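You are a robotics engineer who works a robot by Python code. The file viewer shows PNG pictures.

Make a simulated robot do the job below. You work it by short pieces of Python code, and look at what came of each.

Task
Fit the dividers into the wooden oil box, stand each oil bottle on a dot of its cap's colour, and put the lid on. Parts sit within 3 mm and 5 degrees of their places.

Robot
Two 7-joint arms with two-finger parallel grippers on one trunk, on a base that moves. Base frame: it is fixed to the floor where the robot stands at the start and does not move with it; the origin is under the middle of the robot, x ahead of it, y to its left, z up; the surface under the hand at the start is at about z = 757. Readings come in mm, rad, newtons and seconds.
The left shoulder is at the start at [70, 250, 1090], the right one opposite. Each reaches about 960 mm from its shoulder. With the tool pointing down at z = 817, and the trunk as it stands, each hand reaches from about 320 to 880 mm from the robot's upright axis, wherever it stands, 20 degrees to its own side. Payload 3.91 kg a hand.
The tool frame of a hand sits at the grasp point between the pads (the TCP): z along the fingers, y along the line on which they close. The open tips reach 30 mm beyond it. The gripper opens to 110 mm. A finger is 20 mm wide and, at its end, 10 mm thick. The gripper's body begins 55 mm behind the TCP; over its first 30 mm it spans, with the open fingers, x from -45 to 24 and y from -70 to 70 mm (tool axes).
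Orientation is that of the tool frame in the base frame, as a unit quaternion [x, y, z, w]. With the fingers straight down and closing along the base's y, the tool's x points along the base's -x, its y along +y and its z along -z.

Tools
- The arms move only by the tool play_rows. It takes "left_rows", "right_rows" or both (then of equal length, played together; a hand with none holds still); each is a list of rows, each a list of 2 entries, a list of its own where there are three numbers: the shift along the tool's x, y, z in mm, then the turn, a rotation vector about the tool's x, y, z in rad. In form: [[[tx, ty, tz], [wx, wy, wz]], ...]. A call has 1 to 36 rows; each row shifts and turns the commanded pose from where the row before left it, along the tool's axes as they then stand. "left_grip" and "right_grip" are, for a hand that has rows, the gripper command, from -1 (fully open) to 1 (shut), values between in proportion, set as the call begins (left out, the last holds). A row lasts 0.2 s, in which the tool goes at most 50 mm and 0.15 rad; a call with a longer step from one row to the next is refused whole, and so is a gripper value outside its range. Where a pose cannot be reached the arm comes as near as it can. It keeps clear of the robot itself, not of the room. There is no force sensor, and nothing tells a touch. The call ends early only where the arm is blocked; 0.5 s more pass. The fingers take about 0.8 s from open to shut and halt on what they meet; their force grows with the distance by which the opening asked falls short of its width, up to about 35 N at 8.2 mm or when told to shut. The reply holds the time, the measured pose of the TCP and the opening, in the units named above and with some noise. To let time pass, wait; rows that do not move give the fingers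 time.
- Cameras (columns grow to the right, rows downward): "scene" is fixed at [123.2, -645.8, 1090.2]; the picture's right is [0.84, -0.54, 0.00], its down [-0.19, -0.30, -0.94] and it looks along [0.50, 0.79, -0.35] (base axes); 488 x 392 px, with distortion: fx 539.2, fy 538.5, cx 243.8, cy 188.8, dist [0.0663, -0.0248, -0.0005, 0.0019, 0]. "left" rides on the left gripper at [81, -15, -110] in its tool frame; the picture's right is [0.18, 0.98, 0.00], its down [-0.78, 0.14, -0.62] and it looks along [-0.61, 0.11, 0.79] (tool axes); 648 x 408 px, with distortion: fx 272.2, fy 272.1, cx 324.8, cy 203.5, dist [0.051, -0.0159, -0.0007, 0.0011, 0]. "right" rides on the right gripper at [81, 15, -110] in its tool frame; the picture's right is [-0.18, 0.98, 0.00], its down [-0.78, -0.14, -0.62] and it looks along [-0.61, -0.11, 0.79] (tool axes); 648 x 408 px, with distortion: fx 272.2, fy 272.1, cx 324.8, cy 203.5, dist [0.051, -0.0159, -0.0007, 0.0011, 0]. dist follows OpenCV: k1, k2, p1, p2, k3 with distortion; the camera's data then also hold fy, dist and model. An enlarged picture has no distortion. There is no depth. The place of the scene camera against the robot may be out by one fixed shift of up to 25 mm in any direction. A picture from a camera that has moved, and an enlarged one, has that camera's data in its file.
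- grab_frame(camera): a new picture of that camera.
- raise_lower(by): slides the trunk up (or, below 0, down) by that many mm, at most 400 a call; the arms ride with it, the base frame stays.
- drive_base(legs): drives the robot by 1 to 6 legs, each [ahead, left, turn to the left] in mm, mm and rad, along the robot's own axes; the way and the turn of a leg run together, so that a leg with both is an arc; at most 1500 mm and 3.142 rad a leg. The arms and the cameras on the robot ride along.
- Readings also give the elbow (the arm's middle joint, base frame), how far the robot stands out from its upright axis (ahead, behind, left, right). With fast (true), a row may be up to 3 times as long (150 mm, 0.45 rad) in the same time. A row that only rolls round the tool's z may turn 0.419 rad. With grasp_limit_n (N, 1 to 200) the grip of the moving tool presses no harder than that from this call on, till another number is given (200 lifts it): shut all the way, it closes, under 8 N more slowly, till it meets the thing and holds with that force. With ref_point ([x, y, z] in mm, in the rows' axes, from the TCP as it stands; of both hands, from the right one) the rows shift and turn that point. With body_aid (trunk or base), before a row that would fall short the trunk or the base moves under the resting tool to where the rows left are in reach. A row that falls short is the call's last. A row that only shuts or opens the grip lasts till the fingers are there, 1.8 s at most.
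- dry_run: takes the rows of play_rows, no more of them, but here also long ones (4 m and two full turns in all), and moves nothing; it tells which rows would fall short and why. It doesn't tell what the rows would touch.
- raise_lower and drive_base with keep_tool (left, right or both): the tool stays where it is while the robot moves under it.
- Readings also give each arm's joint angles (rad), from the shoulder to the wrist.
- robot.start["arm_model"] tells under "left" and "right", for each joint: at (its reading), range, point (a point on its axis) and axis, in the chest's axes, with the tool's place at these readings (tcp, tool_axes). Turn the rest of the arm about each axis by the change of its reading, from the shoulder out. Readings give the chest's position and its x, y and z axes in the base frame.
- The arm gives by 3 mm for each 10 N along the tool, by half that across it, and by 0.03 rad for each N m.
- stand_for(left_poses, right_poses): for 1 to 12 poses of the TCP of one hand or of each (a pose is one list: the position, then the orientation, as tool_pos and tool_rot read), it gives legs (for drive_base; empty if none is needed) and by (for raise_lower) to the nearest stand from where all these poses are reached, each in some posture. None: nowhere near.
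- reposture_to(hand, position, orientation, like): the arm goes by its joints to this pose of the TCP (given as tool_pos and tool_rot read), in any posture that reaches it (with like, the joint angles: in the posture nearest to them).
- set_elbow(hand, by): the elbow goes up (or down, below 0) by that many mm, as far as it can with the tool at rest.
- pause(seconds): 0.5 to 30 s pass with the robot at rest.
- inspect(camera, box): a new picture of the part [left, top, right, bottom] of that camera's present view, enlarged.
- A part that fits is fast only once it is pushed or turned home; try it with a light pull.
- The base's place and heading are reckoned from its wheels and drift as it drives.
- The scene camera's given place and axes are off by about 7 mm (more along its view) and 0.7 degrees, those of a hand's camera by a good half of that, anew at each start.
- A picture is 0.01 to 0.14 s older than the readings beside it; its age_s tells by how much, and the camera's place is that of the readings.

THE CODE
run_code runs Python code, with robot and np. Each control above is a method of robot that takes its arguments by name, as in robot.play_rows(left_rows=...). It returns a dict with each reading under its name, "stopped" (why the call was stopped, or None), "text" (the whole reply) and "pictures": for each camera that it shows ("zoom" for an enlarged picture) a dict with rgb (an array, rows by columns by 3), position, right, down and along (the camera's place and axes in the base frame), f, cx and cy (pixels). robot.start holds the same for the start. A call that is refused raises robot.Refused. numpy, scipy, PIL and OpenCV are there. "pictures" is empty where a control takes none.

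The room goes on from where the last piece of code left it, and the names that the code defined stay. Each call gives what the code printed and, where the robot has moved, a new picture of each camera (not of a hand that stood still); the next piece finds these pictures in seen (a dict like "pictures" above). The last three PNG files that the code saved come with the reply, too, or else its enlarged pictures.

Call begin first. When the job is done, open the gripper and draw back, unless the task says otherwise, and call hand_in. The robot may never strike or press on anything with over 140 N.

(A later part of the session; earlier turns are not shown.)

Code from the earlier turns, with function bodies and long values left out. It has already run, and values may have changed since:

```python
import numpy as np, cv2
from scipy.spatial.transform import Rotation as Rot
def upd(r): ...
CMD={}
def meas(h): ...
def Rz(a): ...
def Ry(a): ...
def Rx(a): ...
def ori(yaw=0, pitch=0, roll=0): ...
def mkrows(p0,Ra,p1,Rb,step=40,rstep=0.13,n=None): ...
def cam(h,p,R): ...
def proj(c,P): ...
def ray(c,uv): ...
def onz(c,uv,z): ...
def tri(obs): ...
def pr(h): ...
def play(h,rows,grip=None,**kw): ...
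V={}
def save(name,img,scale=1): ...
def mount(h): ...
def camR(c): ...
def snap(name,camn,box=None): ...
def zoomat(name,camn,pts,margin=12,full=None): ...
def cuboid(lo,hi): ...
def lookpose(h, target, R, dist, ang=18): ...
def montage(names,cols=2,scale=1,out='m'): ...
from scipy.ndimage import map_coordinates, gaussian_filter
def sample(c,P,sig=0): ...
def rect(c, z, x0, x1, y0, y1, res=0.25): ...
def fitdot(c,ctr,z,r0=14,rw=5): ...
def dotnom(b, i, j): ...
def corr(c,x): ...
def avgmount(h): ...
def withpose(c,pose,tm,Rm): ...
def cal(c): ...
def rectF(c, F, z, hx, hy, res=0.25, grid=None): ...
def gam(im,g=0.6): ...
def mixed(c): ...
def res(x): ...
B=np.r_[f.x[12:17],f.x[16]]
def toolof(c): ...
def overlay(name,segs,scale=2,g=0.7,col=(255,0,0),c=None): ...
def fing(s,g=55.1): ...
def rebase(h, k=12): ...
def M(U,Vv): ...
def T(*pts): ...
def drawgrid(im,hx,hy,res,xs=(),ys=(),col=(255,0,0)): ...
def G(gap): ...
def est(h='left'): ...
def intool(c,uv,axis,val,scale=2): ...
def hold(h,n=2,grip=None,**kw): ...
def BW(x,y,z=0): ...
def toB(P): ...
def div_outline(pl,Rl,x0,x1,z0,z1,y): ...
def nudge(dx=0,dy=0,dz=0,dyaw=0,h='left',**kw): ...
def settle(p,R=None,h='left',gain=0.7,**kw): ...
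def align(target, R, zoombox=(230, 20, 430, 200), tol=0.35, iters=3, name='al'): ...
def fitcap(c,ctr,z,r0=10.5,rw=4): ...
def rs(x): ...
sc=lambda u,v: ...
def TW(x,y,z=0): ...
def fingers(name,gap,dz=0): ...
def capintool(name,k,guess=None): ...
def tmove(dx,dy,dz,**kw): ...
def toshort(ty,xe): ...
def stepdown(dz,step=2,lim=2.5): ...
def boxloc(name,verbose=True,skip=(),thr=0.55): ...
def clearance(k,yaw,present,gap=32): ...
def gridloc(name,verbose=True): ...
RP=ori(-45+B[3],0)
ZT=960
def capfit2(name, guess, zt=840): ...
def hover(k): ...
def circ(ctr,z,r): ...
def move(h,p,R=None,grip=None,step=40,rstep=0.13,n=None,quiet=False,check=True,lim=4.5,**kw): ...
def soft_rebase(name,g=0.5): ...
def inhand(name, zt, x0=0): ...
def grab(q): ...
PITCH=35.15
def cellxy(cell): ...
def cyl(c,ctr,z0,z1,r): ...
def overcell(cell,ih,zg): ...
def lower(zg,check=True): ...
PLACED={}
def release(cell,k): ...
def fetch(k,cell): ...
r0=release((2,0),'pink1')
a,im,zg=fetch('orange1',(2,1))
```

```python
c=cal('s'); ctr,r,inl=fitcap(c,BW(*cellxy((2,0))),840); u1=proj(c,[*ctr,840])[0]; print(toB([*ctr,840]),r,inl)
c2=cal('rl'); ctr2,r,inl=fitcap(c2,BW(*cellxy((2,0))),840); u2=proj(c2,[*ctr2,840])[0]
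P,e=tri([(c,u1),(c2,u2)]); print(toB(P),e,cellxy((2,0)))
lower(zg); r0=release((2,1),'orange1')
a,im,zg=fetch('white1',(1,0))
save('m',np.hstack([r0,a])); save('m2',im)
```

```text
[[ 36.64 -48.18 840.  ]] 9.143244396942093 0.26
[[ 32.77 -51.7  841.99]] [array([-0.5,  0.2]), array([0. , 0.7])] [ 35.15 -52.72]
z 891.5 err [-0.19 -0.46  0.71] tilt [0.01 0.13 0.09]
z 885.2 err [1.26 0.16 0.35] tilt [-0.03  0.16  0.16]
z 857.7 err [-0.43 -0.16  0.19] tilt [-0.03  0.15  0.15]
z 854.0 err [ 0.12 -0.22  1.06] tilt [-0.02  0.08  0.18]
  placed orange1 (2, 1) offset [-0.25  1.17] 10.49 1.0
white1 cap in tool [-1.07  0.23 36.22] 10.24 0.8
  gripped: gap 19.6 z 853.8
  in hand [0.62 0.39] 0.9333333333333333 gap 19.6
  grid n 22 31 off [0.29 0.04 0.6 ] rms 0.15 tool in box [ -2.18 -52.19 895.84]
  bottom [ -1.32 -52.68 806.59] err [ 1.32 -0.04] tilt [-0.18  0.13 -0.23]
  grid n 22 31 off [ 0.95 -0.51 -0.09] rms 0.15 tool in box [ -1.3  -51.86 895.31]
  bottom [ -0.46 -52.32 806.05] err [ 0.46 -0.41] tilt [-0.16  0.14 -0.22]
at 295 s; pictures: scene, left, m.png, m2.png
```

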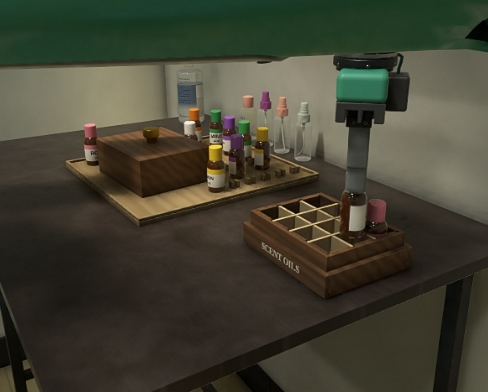

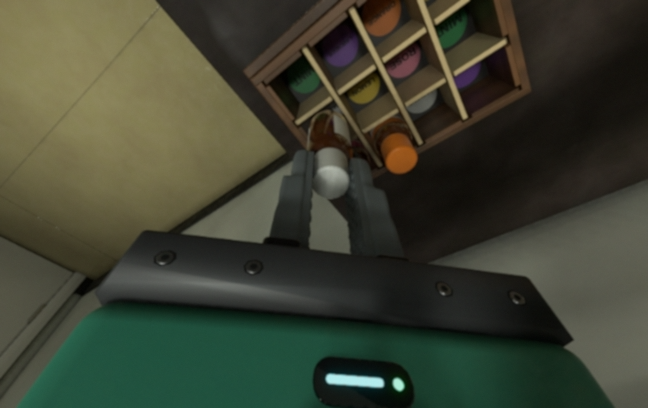

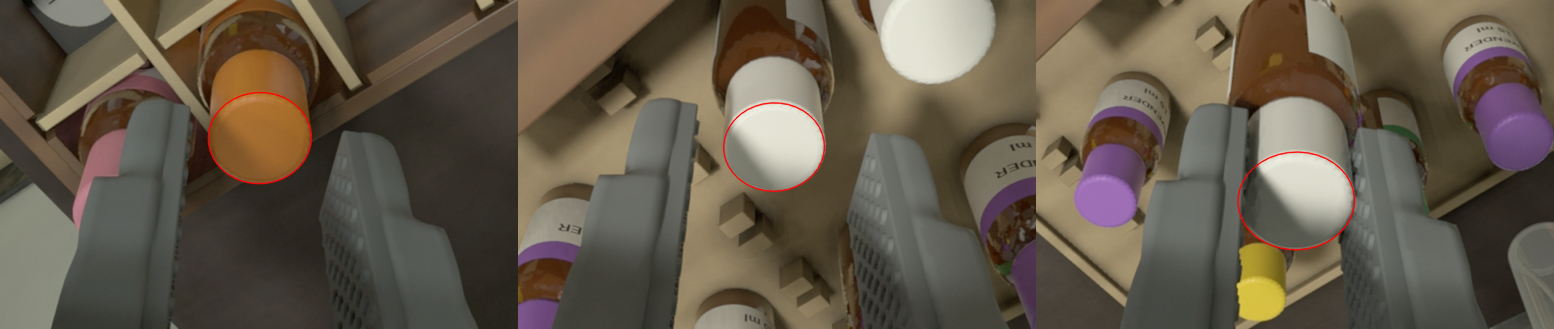

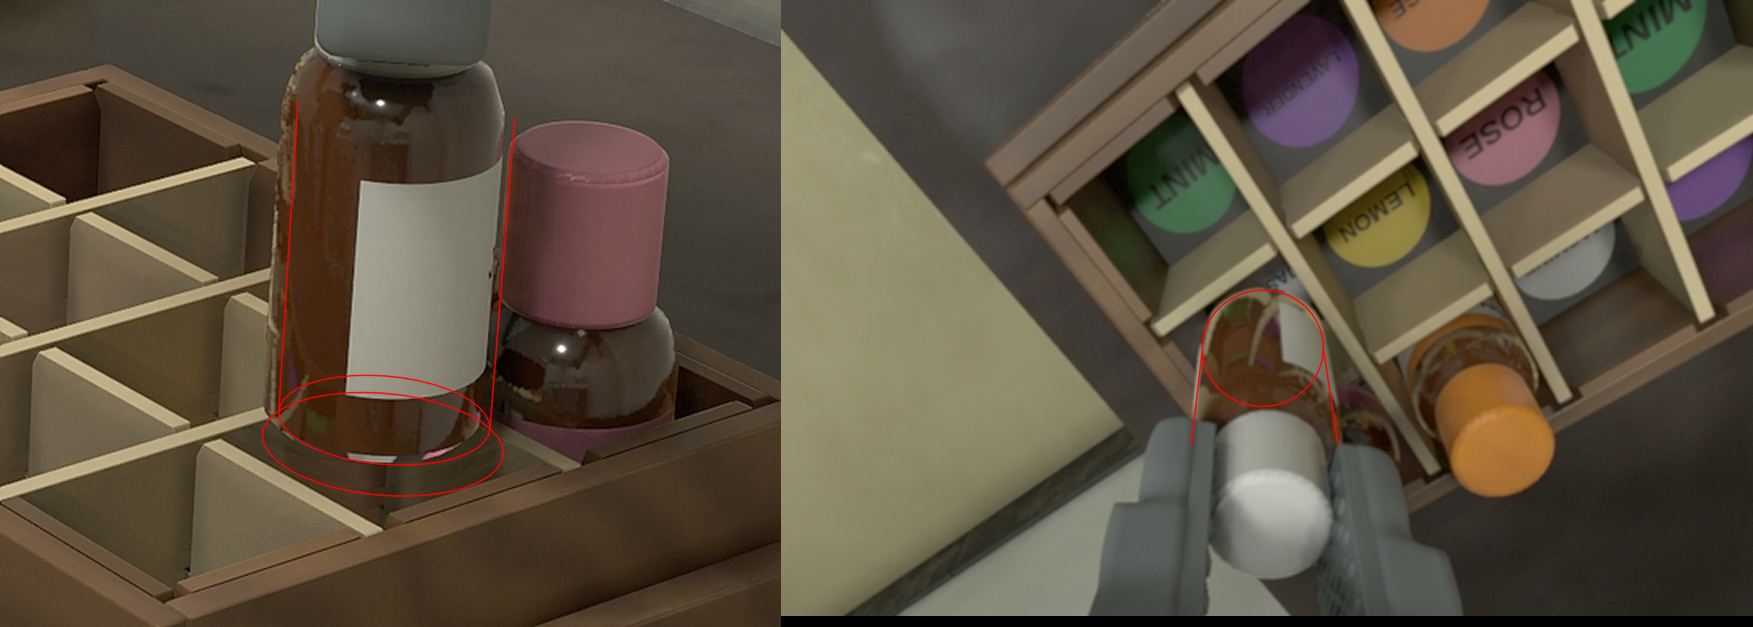

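```python
def sil(name,W,z0):
    c=cal(name); d=W[:2]-c['position'][:2]; d/=np.linalg.norm(d); n=np.array([d[1],-d[0],0])  # to the picture's right
    u=np.arange(-20,20.01,0.1); zs=np.arange(z0+5,z0+42,0.5)
    P=np.r_[W[:2],0]+u[None,:,None]*n+zs[:,None,None]*np.array([0,0,1.])
    im=gaussian_filter(sample(c,P),(1,1.5,0)); g=np.sqrt(np.linalg.norm(np.gradient(im,axis=1),axis=-1))
    best=None
    for sl in np.arange(-0.02,0.0201,0.005):
        pf=np.mean([np.interp(u+sl*(z-z0),u,g[i]) for i,z in enumerate(zs)],0)
        for w in (286,288,290):
            sc=pf[:-w]*pf[w:]; k=sc.argmax()
            if best is None or sc[k]>best[0]: best=(sc[k],u[k]+w*0.05,sl,w)
    return best,n
for nm,cell in [('s',(1,0))]: print(sil(nm,BW(*cellxy(cell)),806))
def scenefix(cell,zg,fix=True):
    W=BW(*cellxy(cell),0); cs=cal(snap('s0','scene')); uv=proj(cs,BW(*cellxy(cell),822))[0]; z0=CMD['left'][0][2]-(zg-764.5)
    for it in range(3):
        snap('s','scene',[uv[0]-45,uv[1]-36,uv[0]+45,uv[1]+36]); b,n=sil('s',W,z0); print('  scene offset',round(b[1],2),'slope',round(b[2],3),'score',round(b[0],2))
        if abs(b[1])<0.55 or it==2 or not fix or abs(b[1])>3: break
        p,R=CMD['left']; move('left',p-n*b[1]*0.8,quiet=True); upd(robot.pause(seconds=0.5))
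    snap('al','left',[190,20,470,210]); pl,Rl=gridloc('al')
    a=overlay('s',cyl(cal('s'),W,z0,z0+45,14.4)+[circ(W,802.5,16)],1.6)
    b=overlay('al',cyl(cal('al'),W,z0,z0+45,14.4),1.5)
    H=max(a.shape[0],b.shape[0]); pad=lambda im:np.vstack([im,np.zeros((H-im.shape[0],im.shape[1],3),np.uint8)])
    return np.hstack([pad(a),pad(b)])
save('m2',scenefix((1,0),zg))
```

```text
((np.float64(11.225875317742911), np.float64(-1.4999999999999396), np.float64(3.469446951953614e-18), 286), array([ 0.7 , -0.71,  0.  ]))
  scene offset -1.5 slope 0.0 score 11.29
  scene offset -0.2 slope 0.0 score 12.93
  grid n 22 30 off [ 0.52 -0.19  1.33] rms 0.14 tool in box [ -0.37 -52.87 895.33]
at 296 s; pictures: scene, m2.png
```

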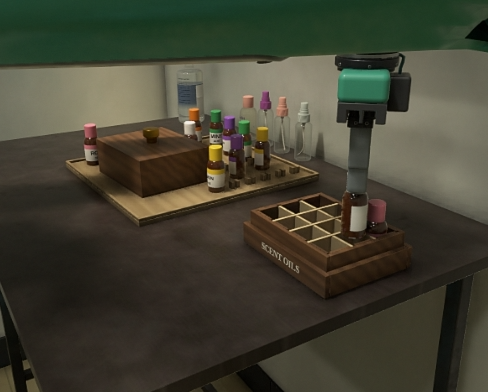

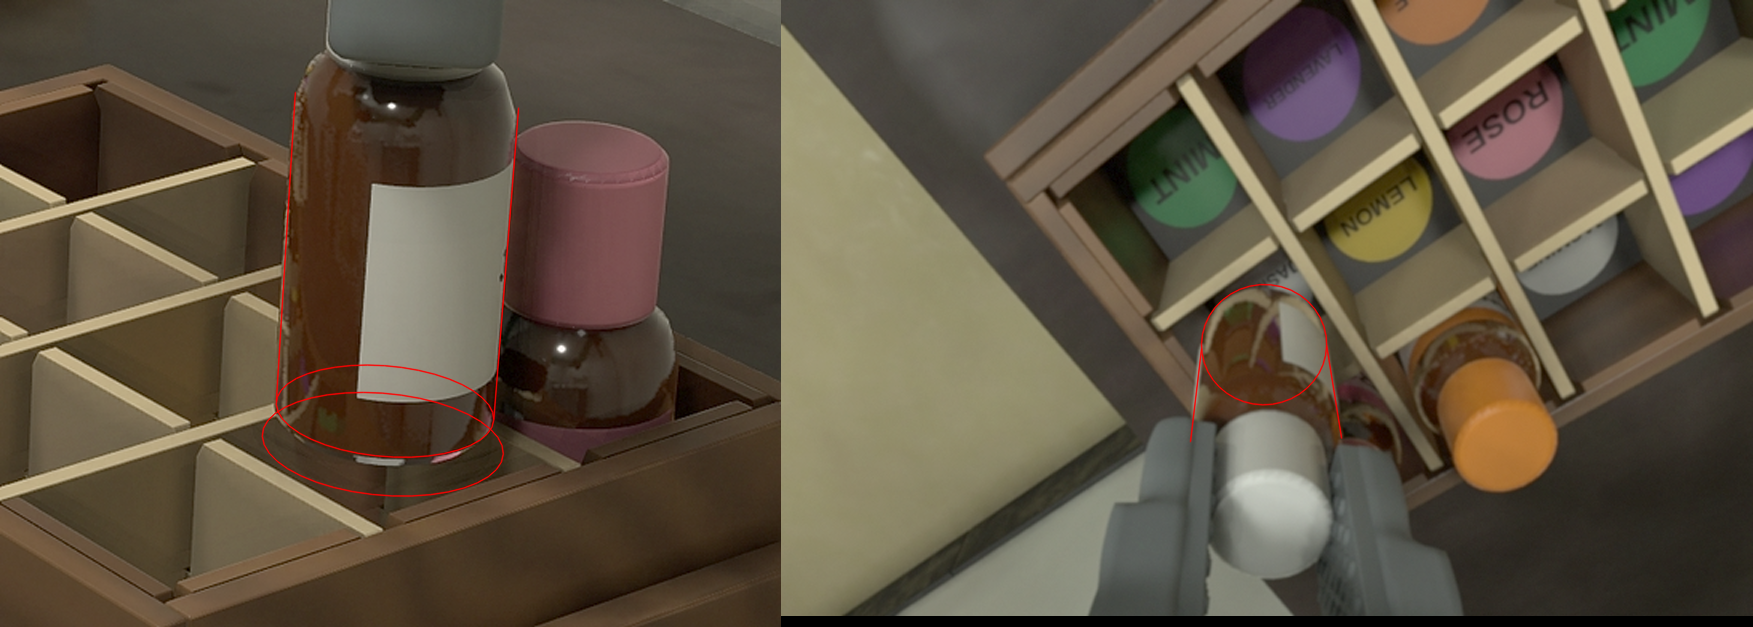

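```python
def fetch(k,cell):
    q,r,inl,ctr=hover(k)
    if np.abs(q[:2]).max()>2 or inl<0.6:
        assert np.abs(q[:2]).max()<5
        tmove(q[0],q[1]-0.4,0,quiet=True); upd(robot.pause(seconds=0.5))
        snap('hv','left',[260,115,400,225]); q,r,inl,ctr=capfit2('hv',ctr); print(k,'cap in tool',q,round(r,2),inl)
        assert np.abs(q[:2]).max()<2 and inl>0.5
    a=overlay('hv',[circ(ctr,840,r)],0.8)
    ih,inl,cc,zg=grab(q); b=overlay('ih',[cc],0.8)
    im,e=overcell(cell,np.array([np.clip(ih[0]-1.0,-1,1),0.6]),zg)
    im=scenefix(cell,zg,fix=FIX)
    return np.hstack([a,b]),im,zg
FIX=True
lower(zg); r0=release((1,0),'white1')
a,im,zg=fetch('white2',(2,2))
save('m',np.hstack([r0,a])); save('m2',im)
```

```text
z 890.1 err [-0.68  0.53 -0.57] tilt [-0.06  0.08 -0.16]
z 885.1 err [-0.32 -0.13  0.45] tilt [-0.08  0.12 -0.18]
z 856.5 err [ 0.7  -0.37 -1.23] tilt [-0.12  0.15 -0.15]
z 853.4 err [-0.91  0.31  0.29] tilt [-0.18  0.06 -0.19]
  placed white1 (1, 0) offset [-1.01  0.61] 10.46 1.0
white2 cap in tool [-0.26 -0.59 35.65] 10.32 0.98
  gripped: gap 19.7 z 854.1
  in hand [0.31 0.75] 0.9333333333333333 gap 19.7
  grid n 27 29 off [-0.23 -0.22  0.9 ] rms 0.15 tool in box [ 33.99  17.52 895.18]
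  bottom [ 35.09  17.75 805.59] err [ 0.06 -0.17] tilt [ 0.18 -0.12 -0.1 ]
  scene offset 0.6 slope 0.0 score 5.66
  scene offset -0.4 slope 0.005 score 6.6
  grid n 29 29 off [-0.69 -0.98  0.38] rms 0.16 tool in box [ 33.81  18.43 895.85]
at 320 s; pictures: scene, left, m.png, m2.png
```

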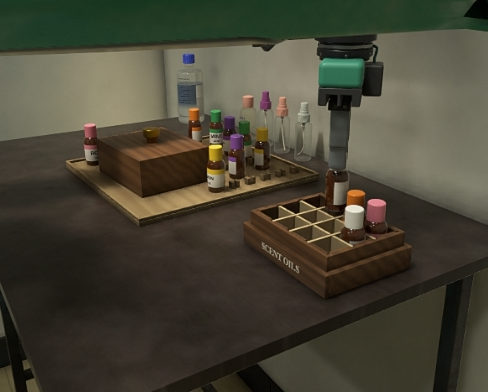

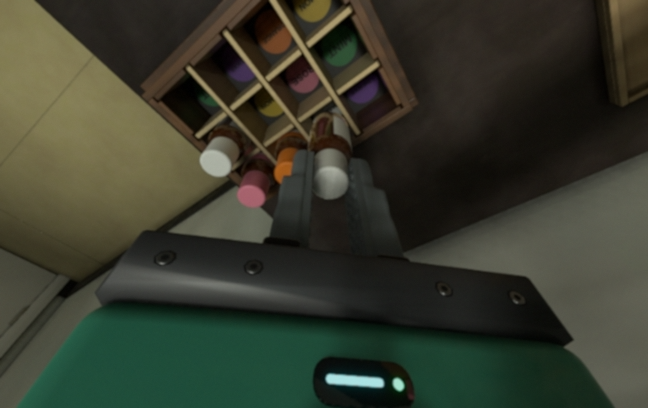

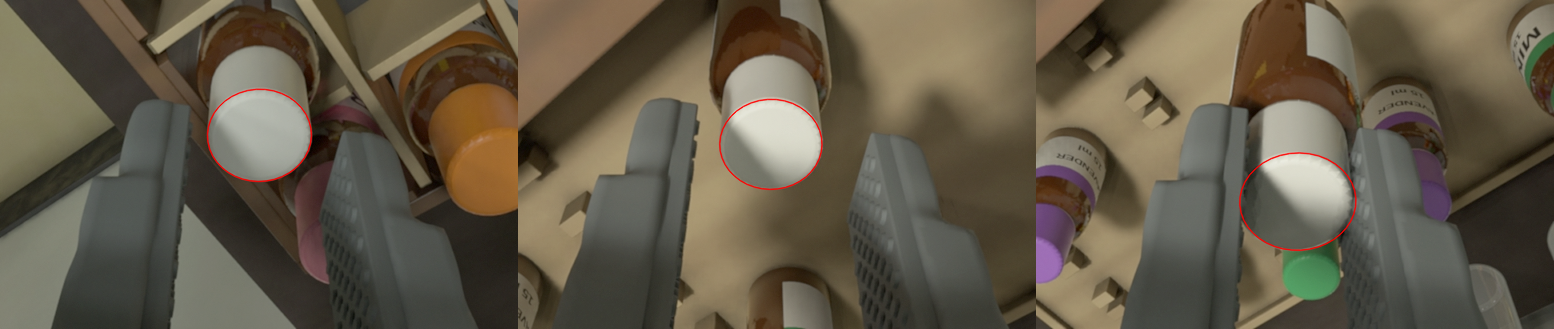

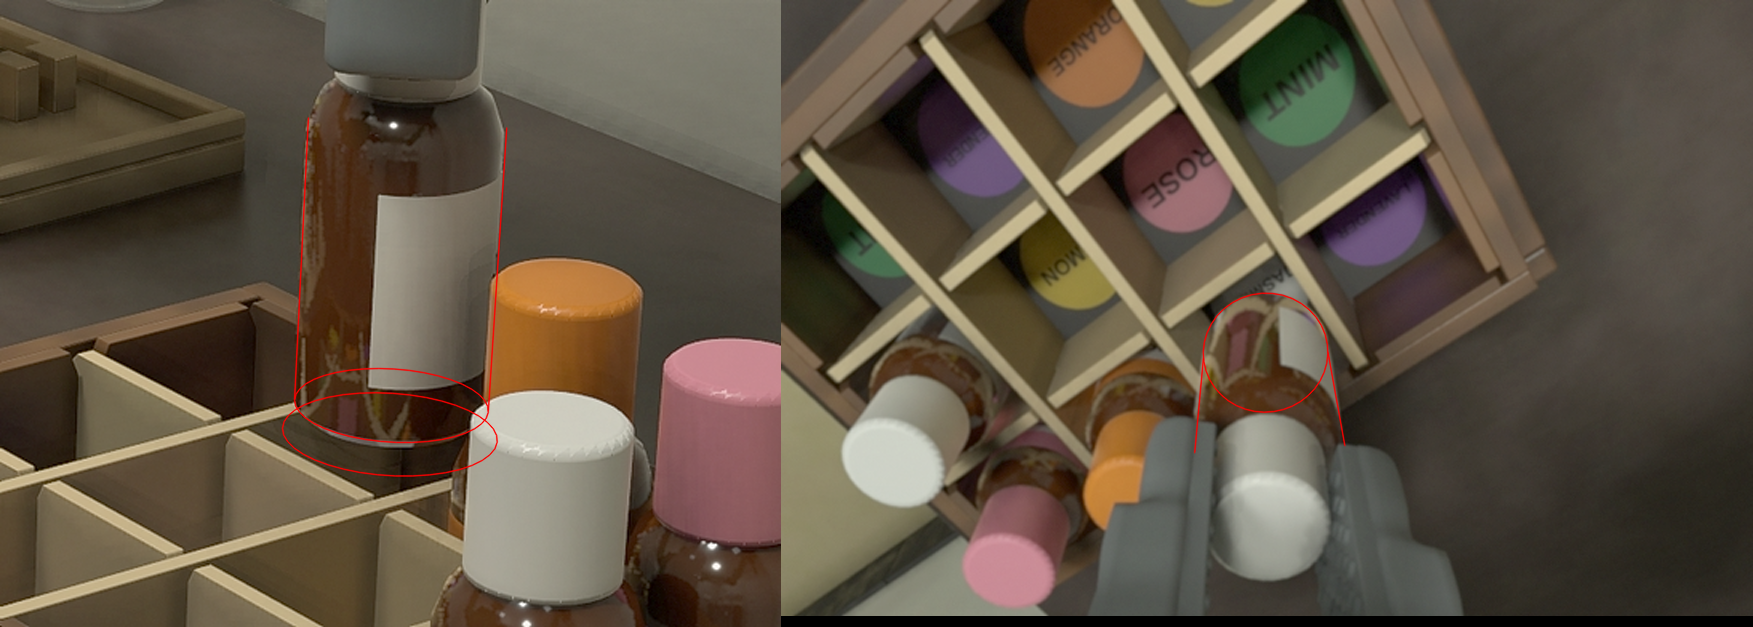

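```python
tmove(-0.3,0,0,quiet=True)
lower(zg); r0=release((2,2),'white2')
a,im,zg=fetch('yellow1',(1,1))
save('m',np.hstack([r0,a])); save('m2',im)
```

```text
z 890.8 err [-0.32 -0.25  0.05] tilt [ 0.13 -0.19 -0.12]
z 885.3 err [-0.73  0.24  0.49] tilt [ 0.12 -0.12 -0.08]
z 859.7 err [-0.26 -0.05  1.61] tilt [ 0.15 -0.22 -0.1 ]
z 855.5 err [0.69 0.84 2.03] tilt [ 0.15 -0.13 -0.07]
  placed white2 (2, 2) offset [0.14 1.22] 10.53 1.0
yellow1 cap in tool [ 0.13  0.5  35.3 ] 10.27 0.88
  gripped: gap 20.0 z 854.4
  in hand [0.6  0.82] 0.9 gap 20.0
  grid n 24 28 off [-0.06  0.36  1.26] rms 0.14 tool in box [ -0.59 -18.36 899.22]
  bottom [  0.14 -18.16 809.28] err [-0.14  0.59] tilt [ 0.04 -0.01 -0.14]
  grid n 23 28 off [ 0.96 -0.19  0.39] rms 0.14 tool in box [ -0.69 -17.35 898.88]
  bottom [  0.07 -17.2  808.95] err [-0.07 -0.38] tilt [ 0.01 -0.03 -0.09]
  scene offset 0.8 slope -0.005 score 8.18
  scene offset 0.0 slope 0.0 score 8.89
  grid n 24 29 off [1.05 0.26 0.64] rms 0.14 tool in box [ -1.42 -17.4  898.66]
at 342 s; pictures: scene, left, m.png, m2.png
```

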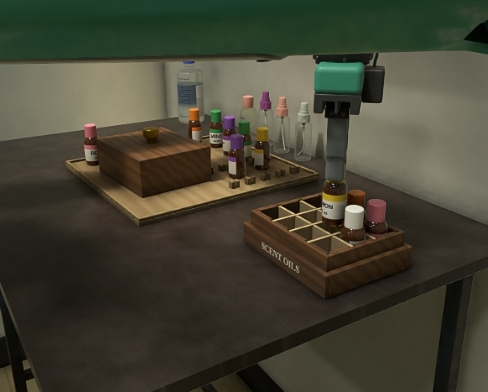

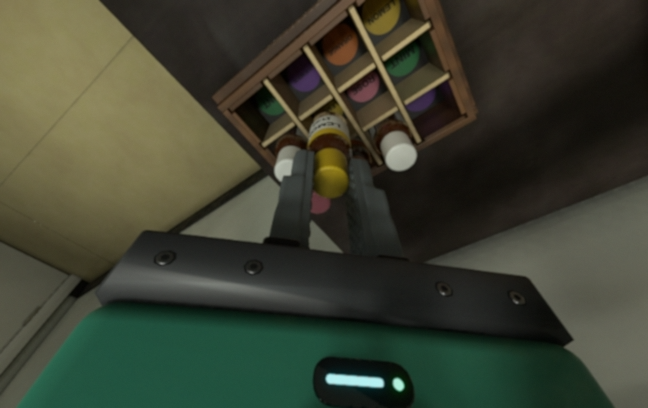

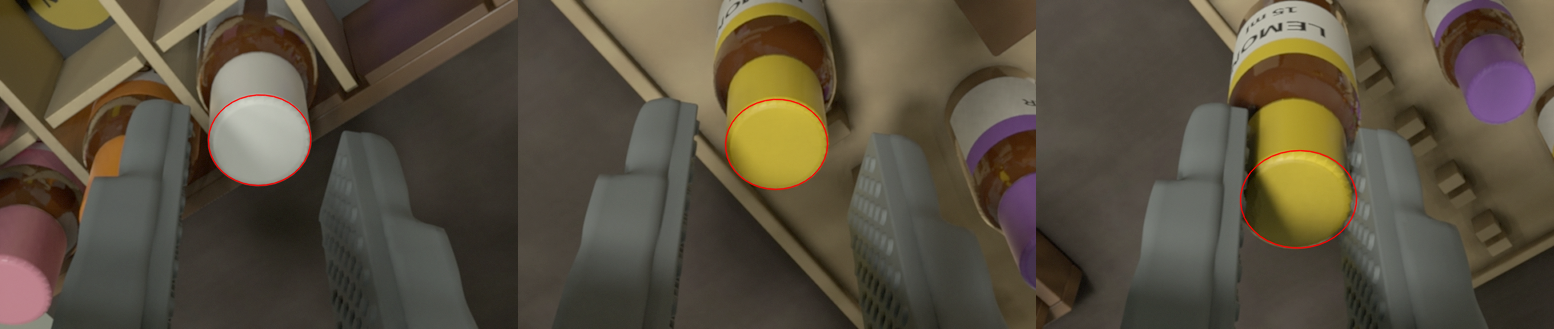

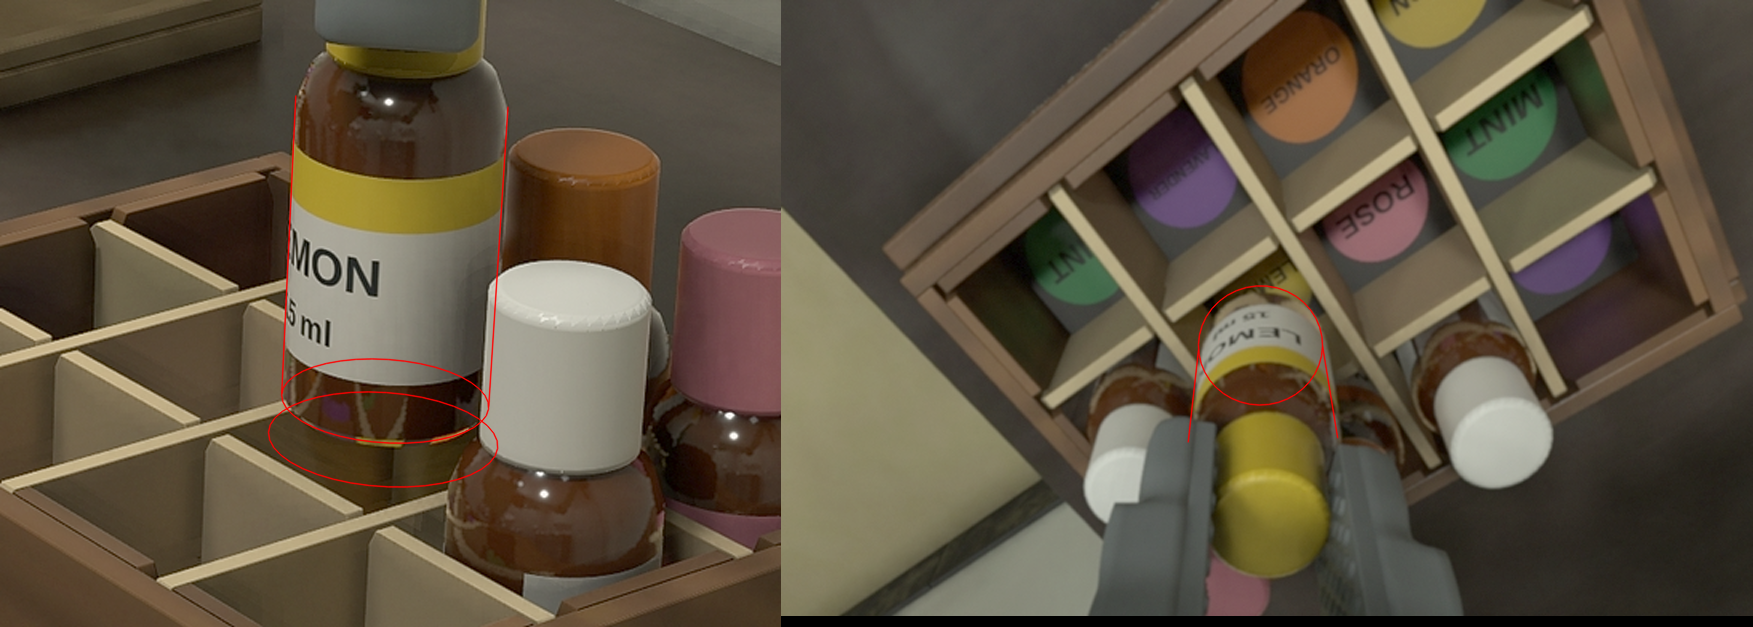

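```python
def lower(zg):
    p,R=CMD['left']; dz=est()[0][2]-p[2]; CMD['left']=(p+[0,0,0.7*dz],R)
    for d in (6,6):
        e=stepdown(d,step=3)
        if e[2]>2.6: raise RuntimeError('lag')
    e=stepdown(CMD['left'][0][2]-(zg+4),step=6)
    if e[2]>2.6: raise RuntimeError('lag')
    e=stepdown(4.6,step=2)
lower(zg); r0=release((1,1),'yellow1')
a,im,zg=fetch('green1',(0,0))
save('m',np.hstack([r0,a])); save('m2',im)
```

```text
z 893.0 err [ 0.11 -0.42  0.01] tilt [ 0.02 -0.04 -0.07]
z 886.7 err [ 0.   -1.32 -0.28] tilt [ 0.    0.01 -0.08]
z 858.3 err [-0.05  0.27 -0.13] tilt [-0.03  0.   -0.05]
z 855.5 err [-0.41  0.05  1.62] tilt [-0.03 -0.1  -0.06]
  placed yellow1 (1, 1) offset [-0.61  0.83] 10.51 0.94
green1 cap in tool [ 0.84  0.41 34.39] 10.31 0.92
  gripped: gap 19.7 z 853.7
  in hand [-0.28  0.37] 1.0 gap 19.7
  grid n 15 33 off [0.08 0.49 0.79] rms 0.15 tool in box [-38.02 -52.27 895.61]
  bottom [-36.84 -52.79 806.37] err [1.69 0.06] tilt [-0.15 -0.02 -0.1 ]
  grid n 15 33 off [-0.05  0.05  0.1 ] rms 0.15 tool in box [-35.85 -51.93 896.1 ]
  bottom [-34.57 -52.47 806.86] err [-0.58 -0.26] tilt [-0.16 -0.1  -0.17]
  grid n 15 33 off [-0.05  0.06  0.12] rms 0.15 tool in box [-36.34 -52.39 895.73]
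  bottom [-35.05 -52.92 806.48] err [-0.1   0.19] tilt [-0.16 -0.1  -0.16]
  scene offset 0.5 slope 0.0 score 15.21
  grid n 15 33 off [-0.05  0.06  0.12] rms 0.15 tool in box [-36.34 -52.39 895.73]
at 366 s; pictures: scene, left, m.png, m2.png
```

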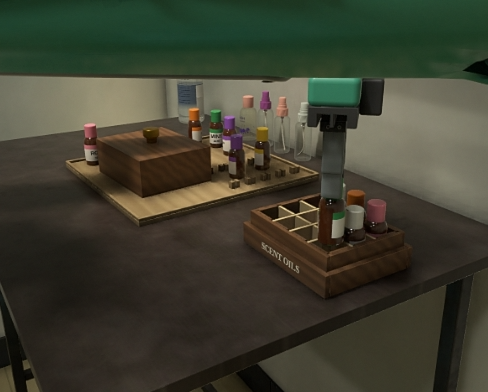

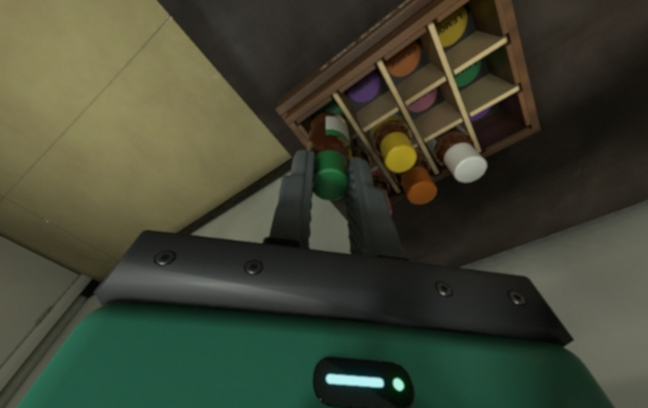

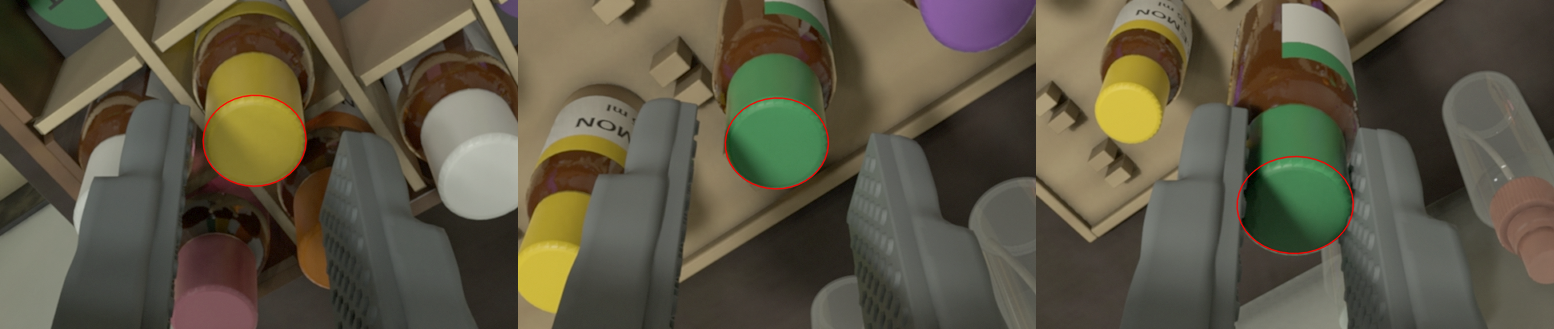

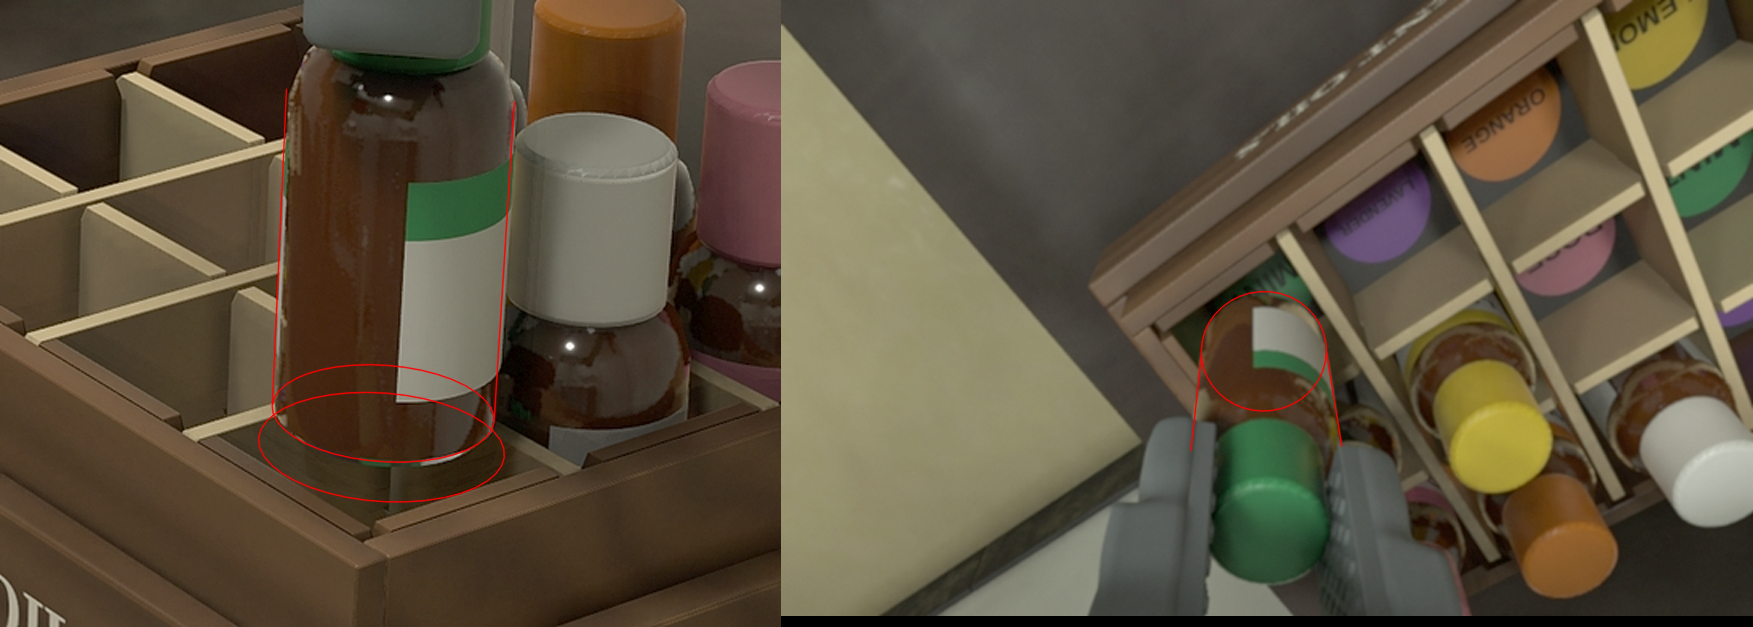

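```python
lower(zg); r0=release((0,0),'green1')
a,im,zg=fetch('purple1',(2,3))
save('m',np.hstack([r0,a])); save('m2',im)
```

```text
z 890.5 err [0.03 0.03 0.38] tilt [-0.14 -0.08 -0.11]
z 884.3 err [-0.16  1.17  0.17] tilt [-0.13 -0.08 -0.06]
z 858.0 err [0.6  0.07 0.25] tilt [-0.12 -0.09 -0.11]
z 854.1 err [-0.02  0.28  0.99] tilt [-0.13 -0.07 -0.14]
  placed green1 (0, 0) offset [ 0.   -0.14] 10.52 1.0
purple1 cap in tool [-1.76  0.45 37.39] 10.29 0.94
  gripped: gap 19.7 z 853.9
  in hand [1.96 0.44] 0.8 gap 19.7
  grid n 23 22 off [-0.51 -1.26  1.1 ] rms 0.14 tool in box [ 34.15  52.56 896.1 ]
  bottom [ 33.83  53.58 806.68] err [ 1.32 -0.85] tilt [-0.05  0.04 -0.12]
  grid n 23 23 off [ 0.27 -1.07  1.44] rms 0.14 tool in box [ 35.72  51.08 896.49]
  bottom [ 35.35  52.16 807.07] err [-0.2   0.57] tilt [-0.01  0.07 -0.13]
  grid n 23 22 off [ 0.05 -0.83  1.25] rms 0.14 tool in box [ 35.55  52.2  896.37]
  bottom [ 35.17  53.18 806.95] err [-0.02 -0.45] tilt [-0.08  0.08 -0.13]
  scene offset 0.8 slope 0.0 score 12.37
  scene offset 0.8 slope 0.0 score 12.55
  scene offset 0.8 slope 0.0 score 12.7
  grid n 24 22 off [ 0.05 -0.88  1.26] rms 0.14 tool in box [ 35.54  52.2  896.42]
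at 390 s; pictures: scene, left, m.png, m2.png
```

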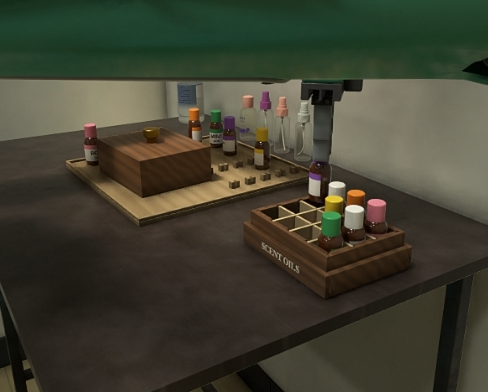

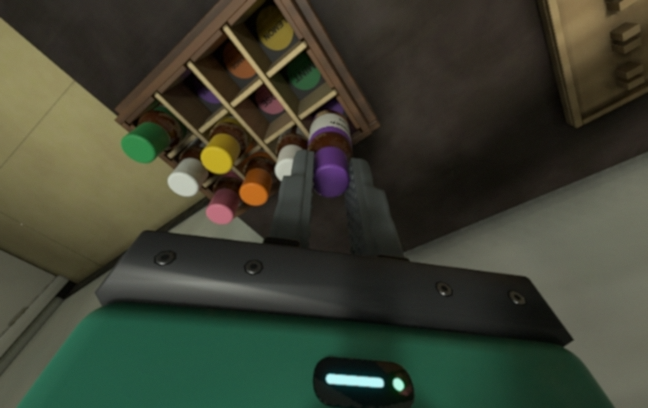

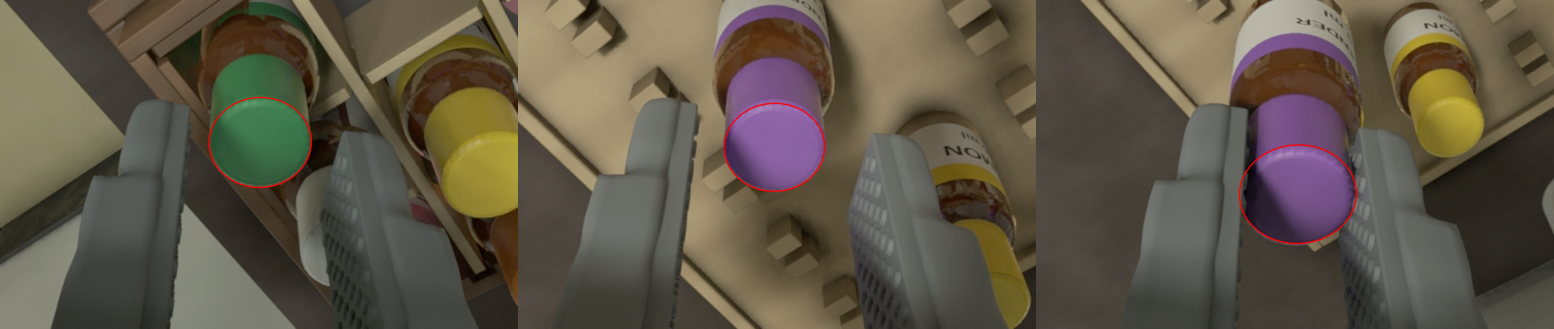

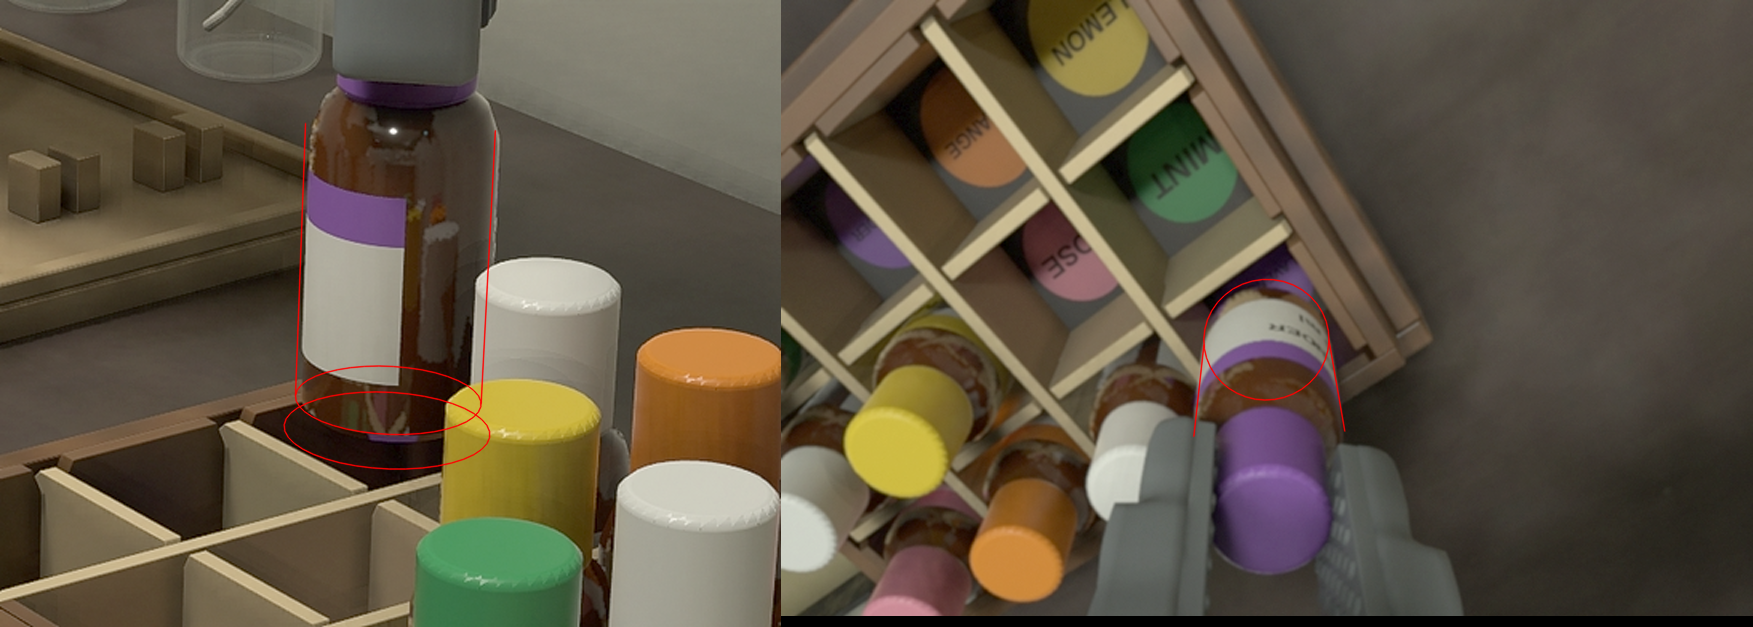

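```python
nudge(0,0,-2,quiet=True); upd(robot.pause(seconds=0.5))
im=scenefix((2,3),zg,fix=False)
W=BW(*cellxy((2,3))); b,n=sil('s',W,805); assert abs(b[1])<1.0
lower(zg); r0=release((2,3),'purple1')
a,im,zg=fetch('pink2',(1,2))
save('m',np.hstack([r0,a])); save('m2',im)
```

```text
scene offset 0.2 slope 0.0 score 12.18
  grid n 23 22 off [-0.3  -0.99  0.99] rms 0.13 tool in box [ 35.19  52.6  894.59]
z 889.7 err [ 0.21 -0.39  0.28] tilt [-0.03  0.07 -0.09]
z 883.2 err [ 0.31 -0.4  -0.25] tilt [-0.06  0.12 -0.09]
z 857.7 err [ 0.79 -1.05 -0.23] tilt [-0.06  0.06 -0.09]
z 854.8 err [ 0.25 -0.48  1.51] tilt [-0.16  0.17 -0.12]
  placed purple1 (2, 3) offset [-0.4   1.28] 10.45 1.0
pink2 cap in tool [-0.23  1.35 35.57] 10.39 0.94
  gripped: gap 19.8 z 853.6
  in hand [0.02 0.39] 1.0 gap 19.8
  grid n 19 23 off [ 1.   -0.64  0.97] rms 0.18 tool in box [ -3.06  17.5  896.11]
  bottom [ -1.73  17.13 807.  ] err [1.73 0.45] tilt [-0.07 -0.14 -0.27]
  grid n 18 23 off [-0.01 -0.23  1.23] rms 0.18 tool in box [ -1.26  17.96 896.07]
  bottom [  0.03  17.6  806.96] err [-0.03 -0.03] tilt [-0.06 -0.12 -0.28]
  scene offset 0.4 slope -0.005 score 10.04
  grid n 19 23 off [-0.01 -0.23  1.23] rms 0.18 tool in box [ -1.26  17.96 896.06]
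at 416 s; pictures: scene, left, m.png, m2.png
```

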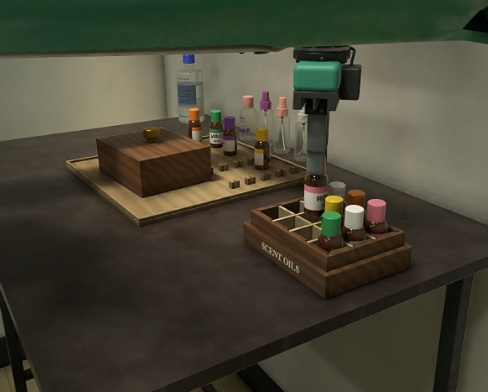

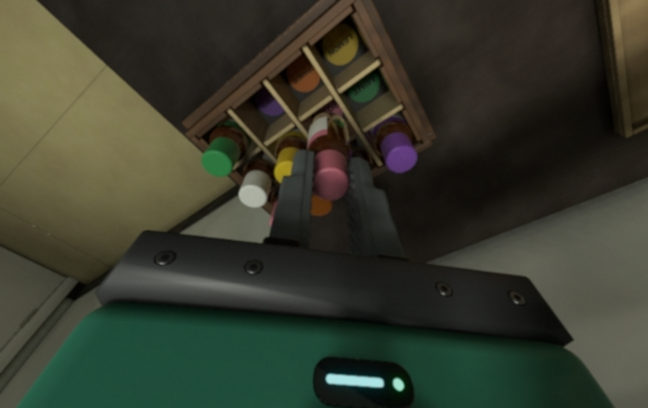

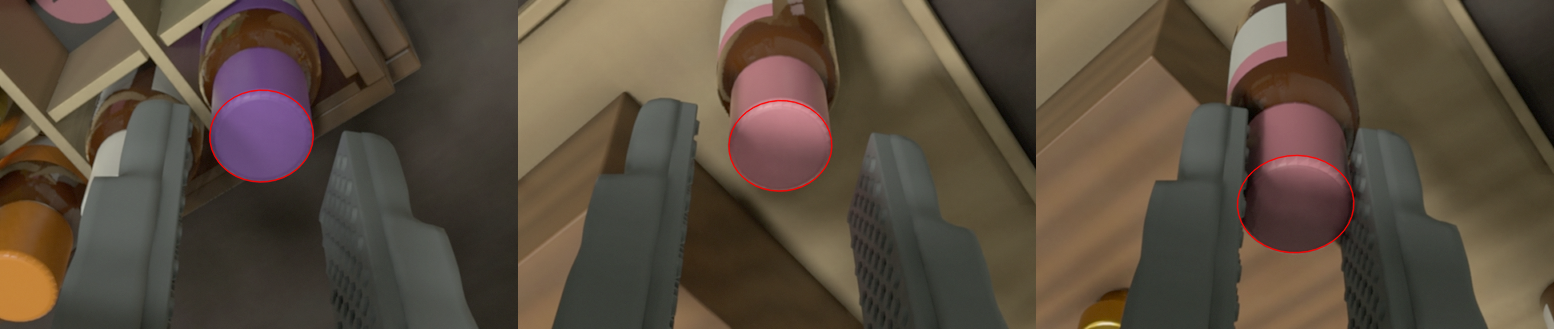

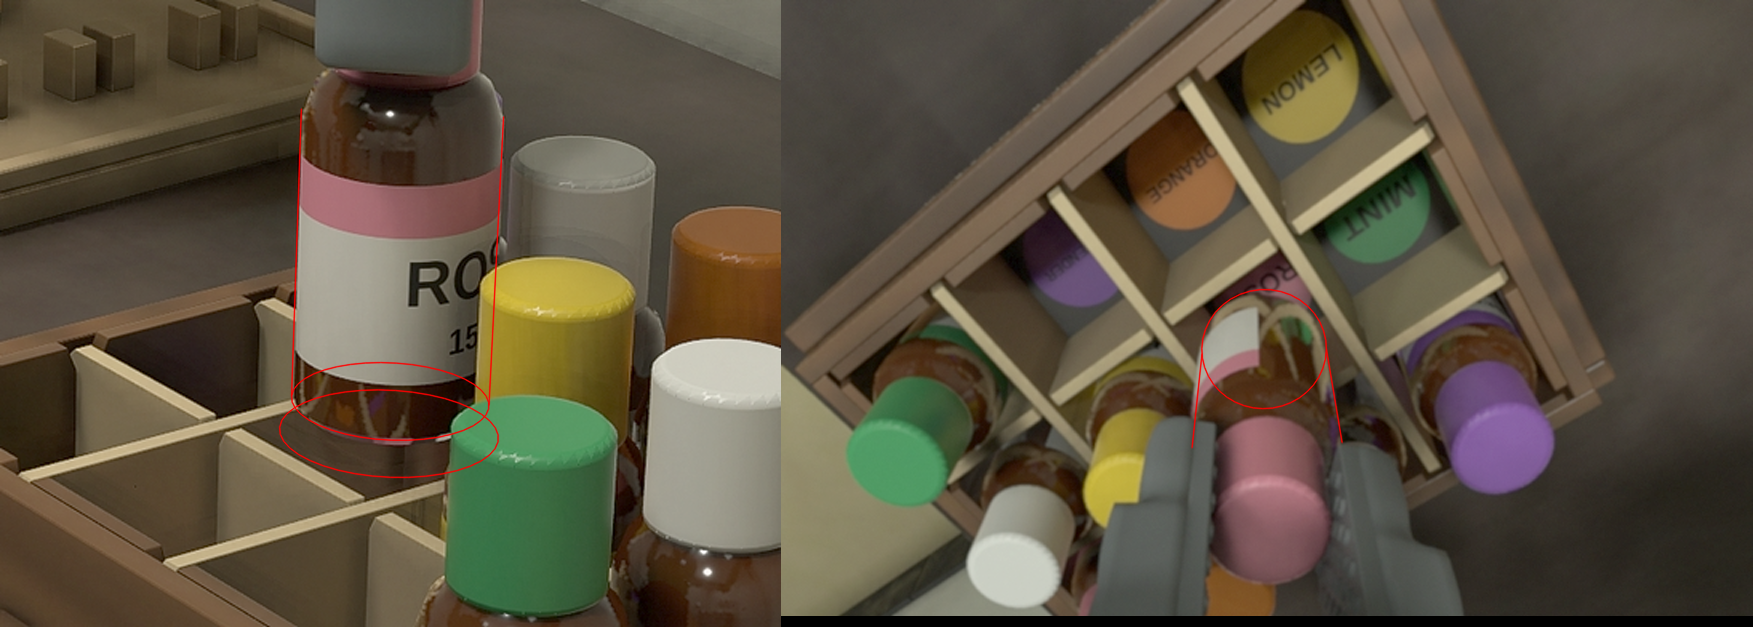

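```python
lower(zg); r0=release((1,2),'pink2')
a,im,zg=fetch('purple2',(0,1))
save('m',np.hstack([r0,a])); save('m2',im)
```

```text
z 890.8 err [-0.32 -0.42 -0.38] tilt [-0.01 -0.06 -0.23]
z 884.9 err [-0.27 -0.48 -0.27] tilt [ 0.01 -0.08 -0.23]
z 856.6 err [-0.36 -0.67 -1.01] tilt [-0.02 -0.05 -0.21]
z 853.3 err [-0.89  0.33  0.31] tilt [-0.01 -0.08 -0.14]
  placed pink2 (1, 2) offset [-0.41  0.97] 10.5 0.98
purple2 cap in tool [ 0.05  0.44 34.68] 10.33 0.98
  gripped: gap 20.0 z 854.1
  in hand [-0.12  0.55] 1.0 gap 20.0
  grid n 13 26 off [ 1.46 -0.3   0.84] rms 0.15 tool in box [-37.45 -17.84 896.97]
  bottom [-36.11 -17.98 807.33] err [0.96 0.4 ] tilt [ 0.09 -0.13  0.3 ]
  grid n 13 26 off [ 1.28 -0.44  0.3 ] rms 0.15 tool in box [-36.59 -17.36 896.64]
  bottom [-35.31 -17.53 807.  ] err [ 0.16 -0.05] tilt [ 0.07 -0.09  0.27]
  scene offset 0.5 slope 0.0 score 9.51
  grid n 13 26 off [ 1.3  -0.44  0.24] rms 0.15 tool in box [-36.61 -17.36 896.7 ]
at 439 s; pictures: scene, left, m.png, m2.png
```

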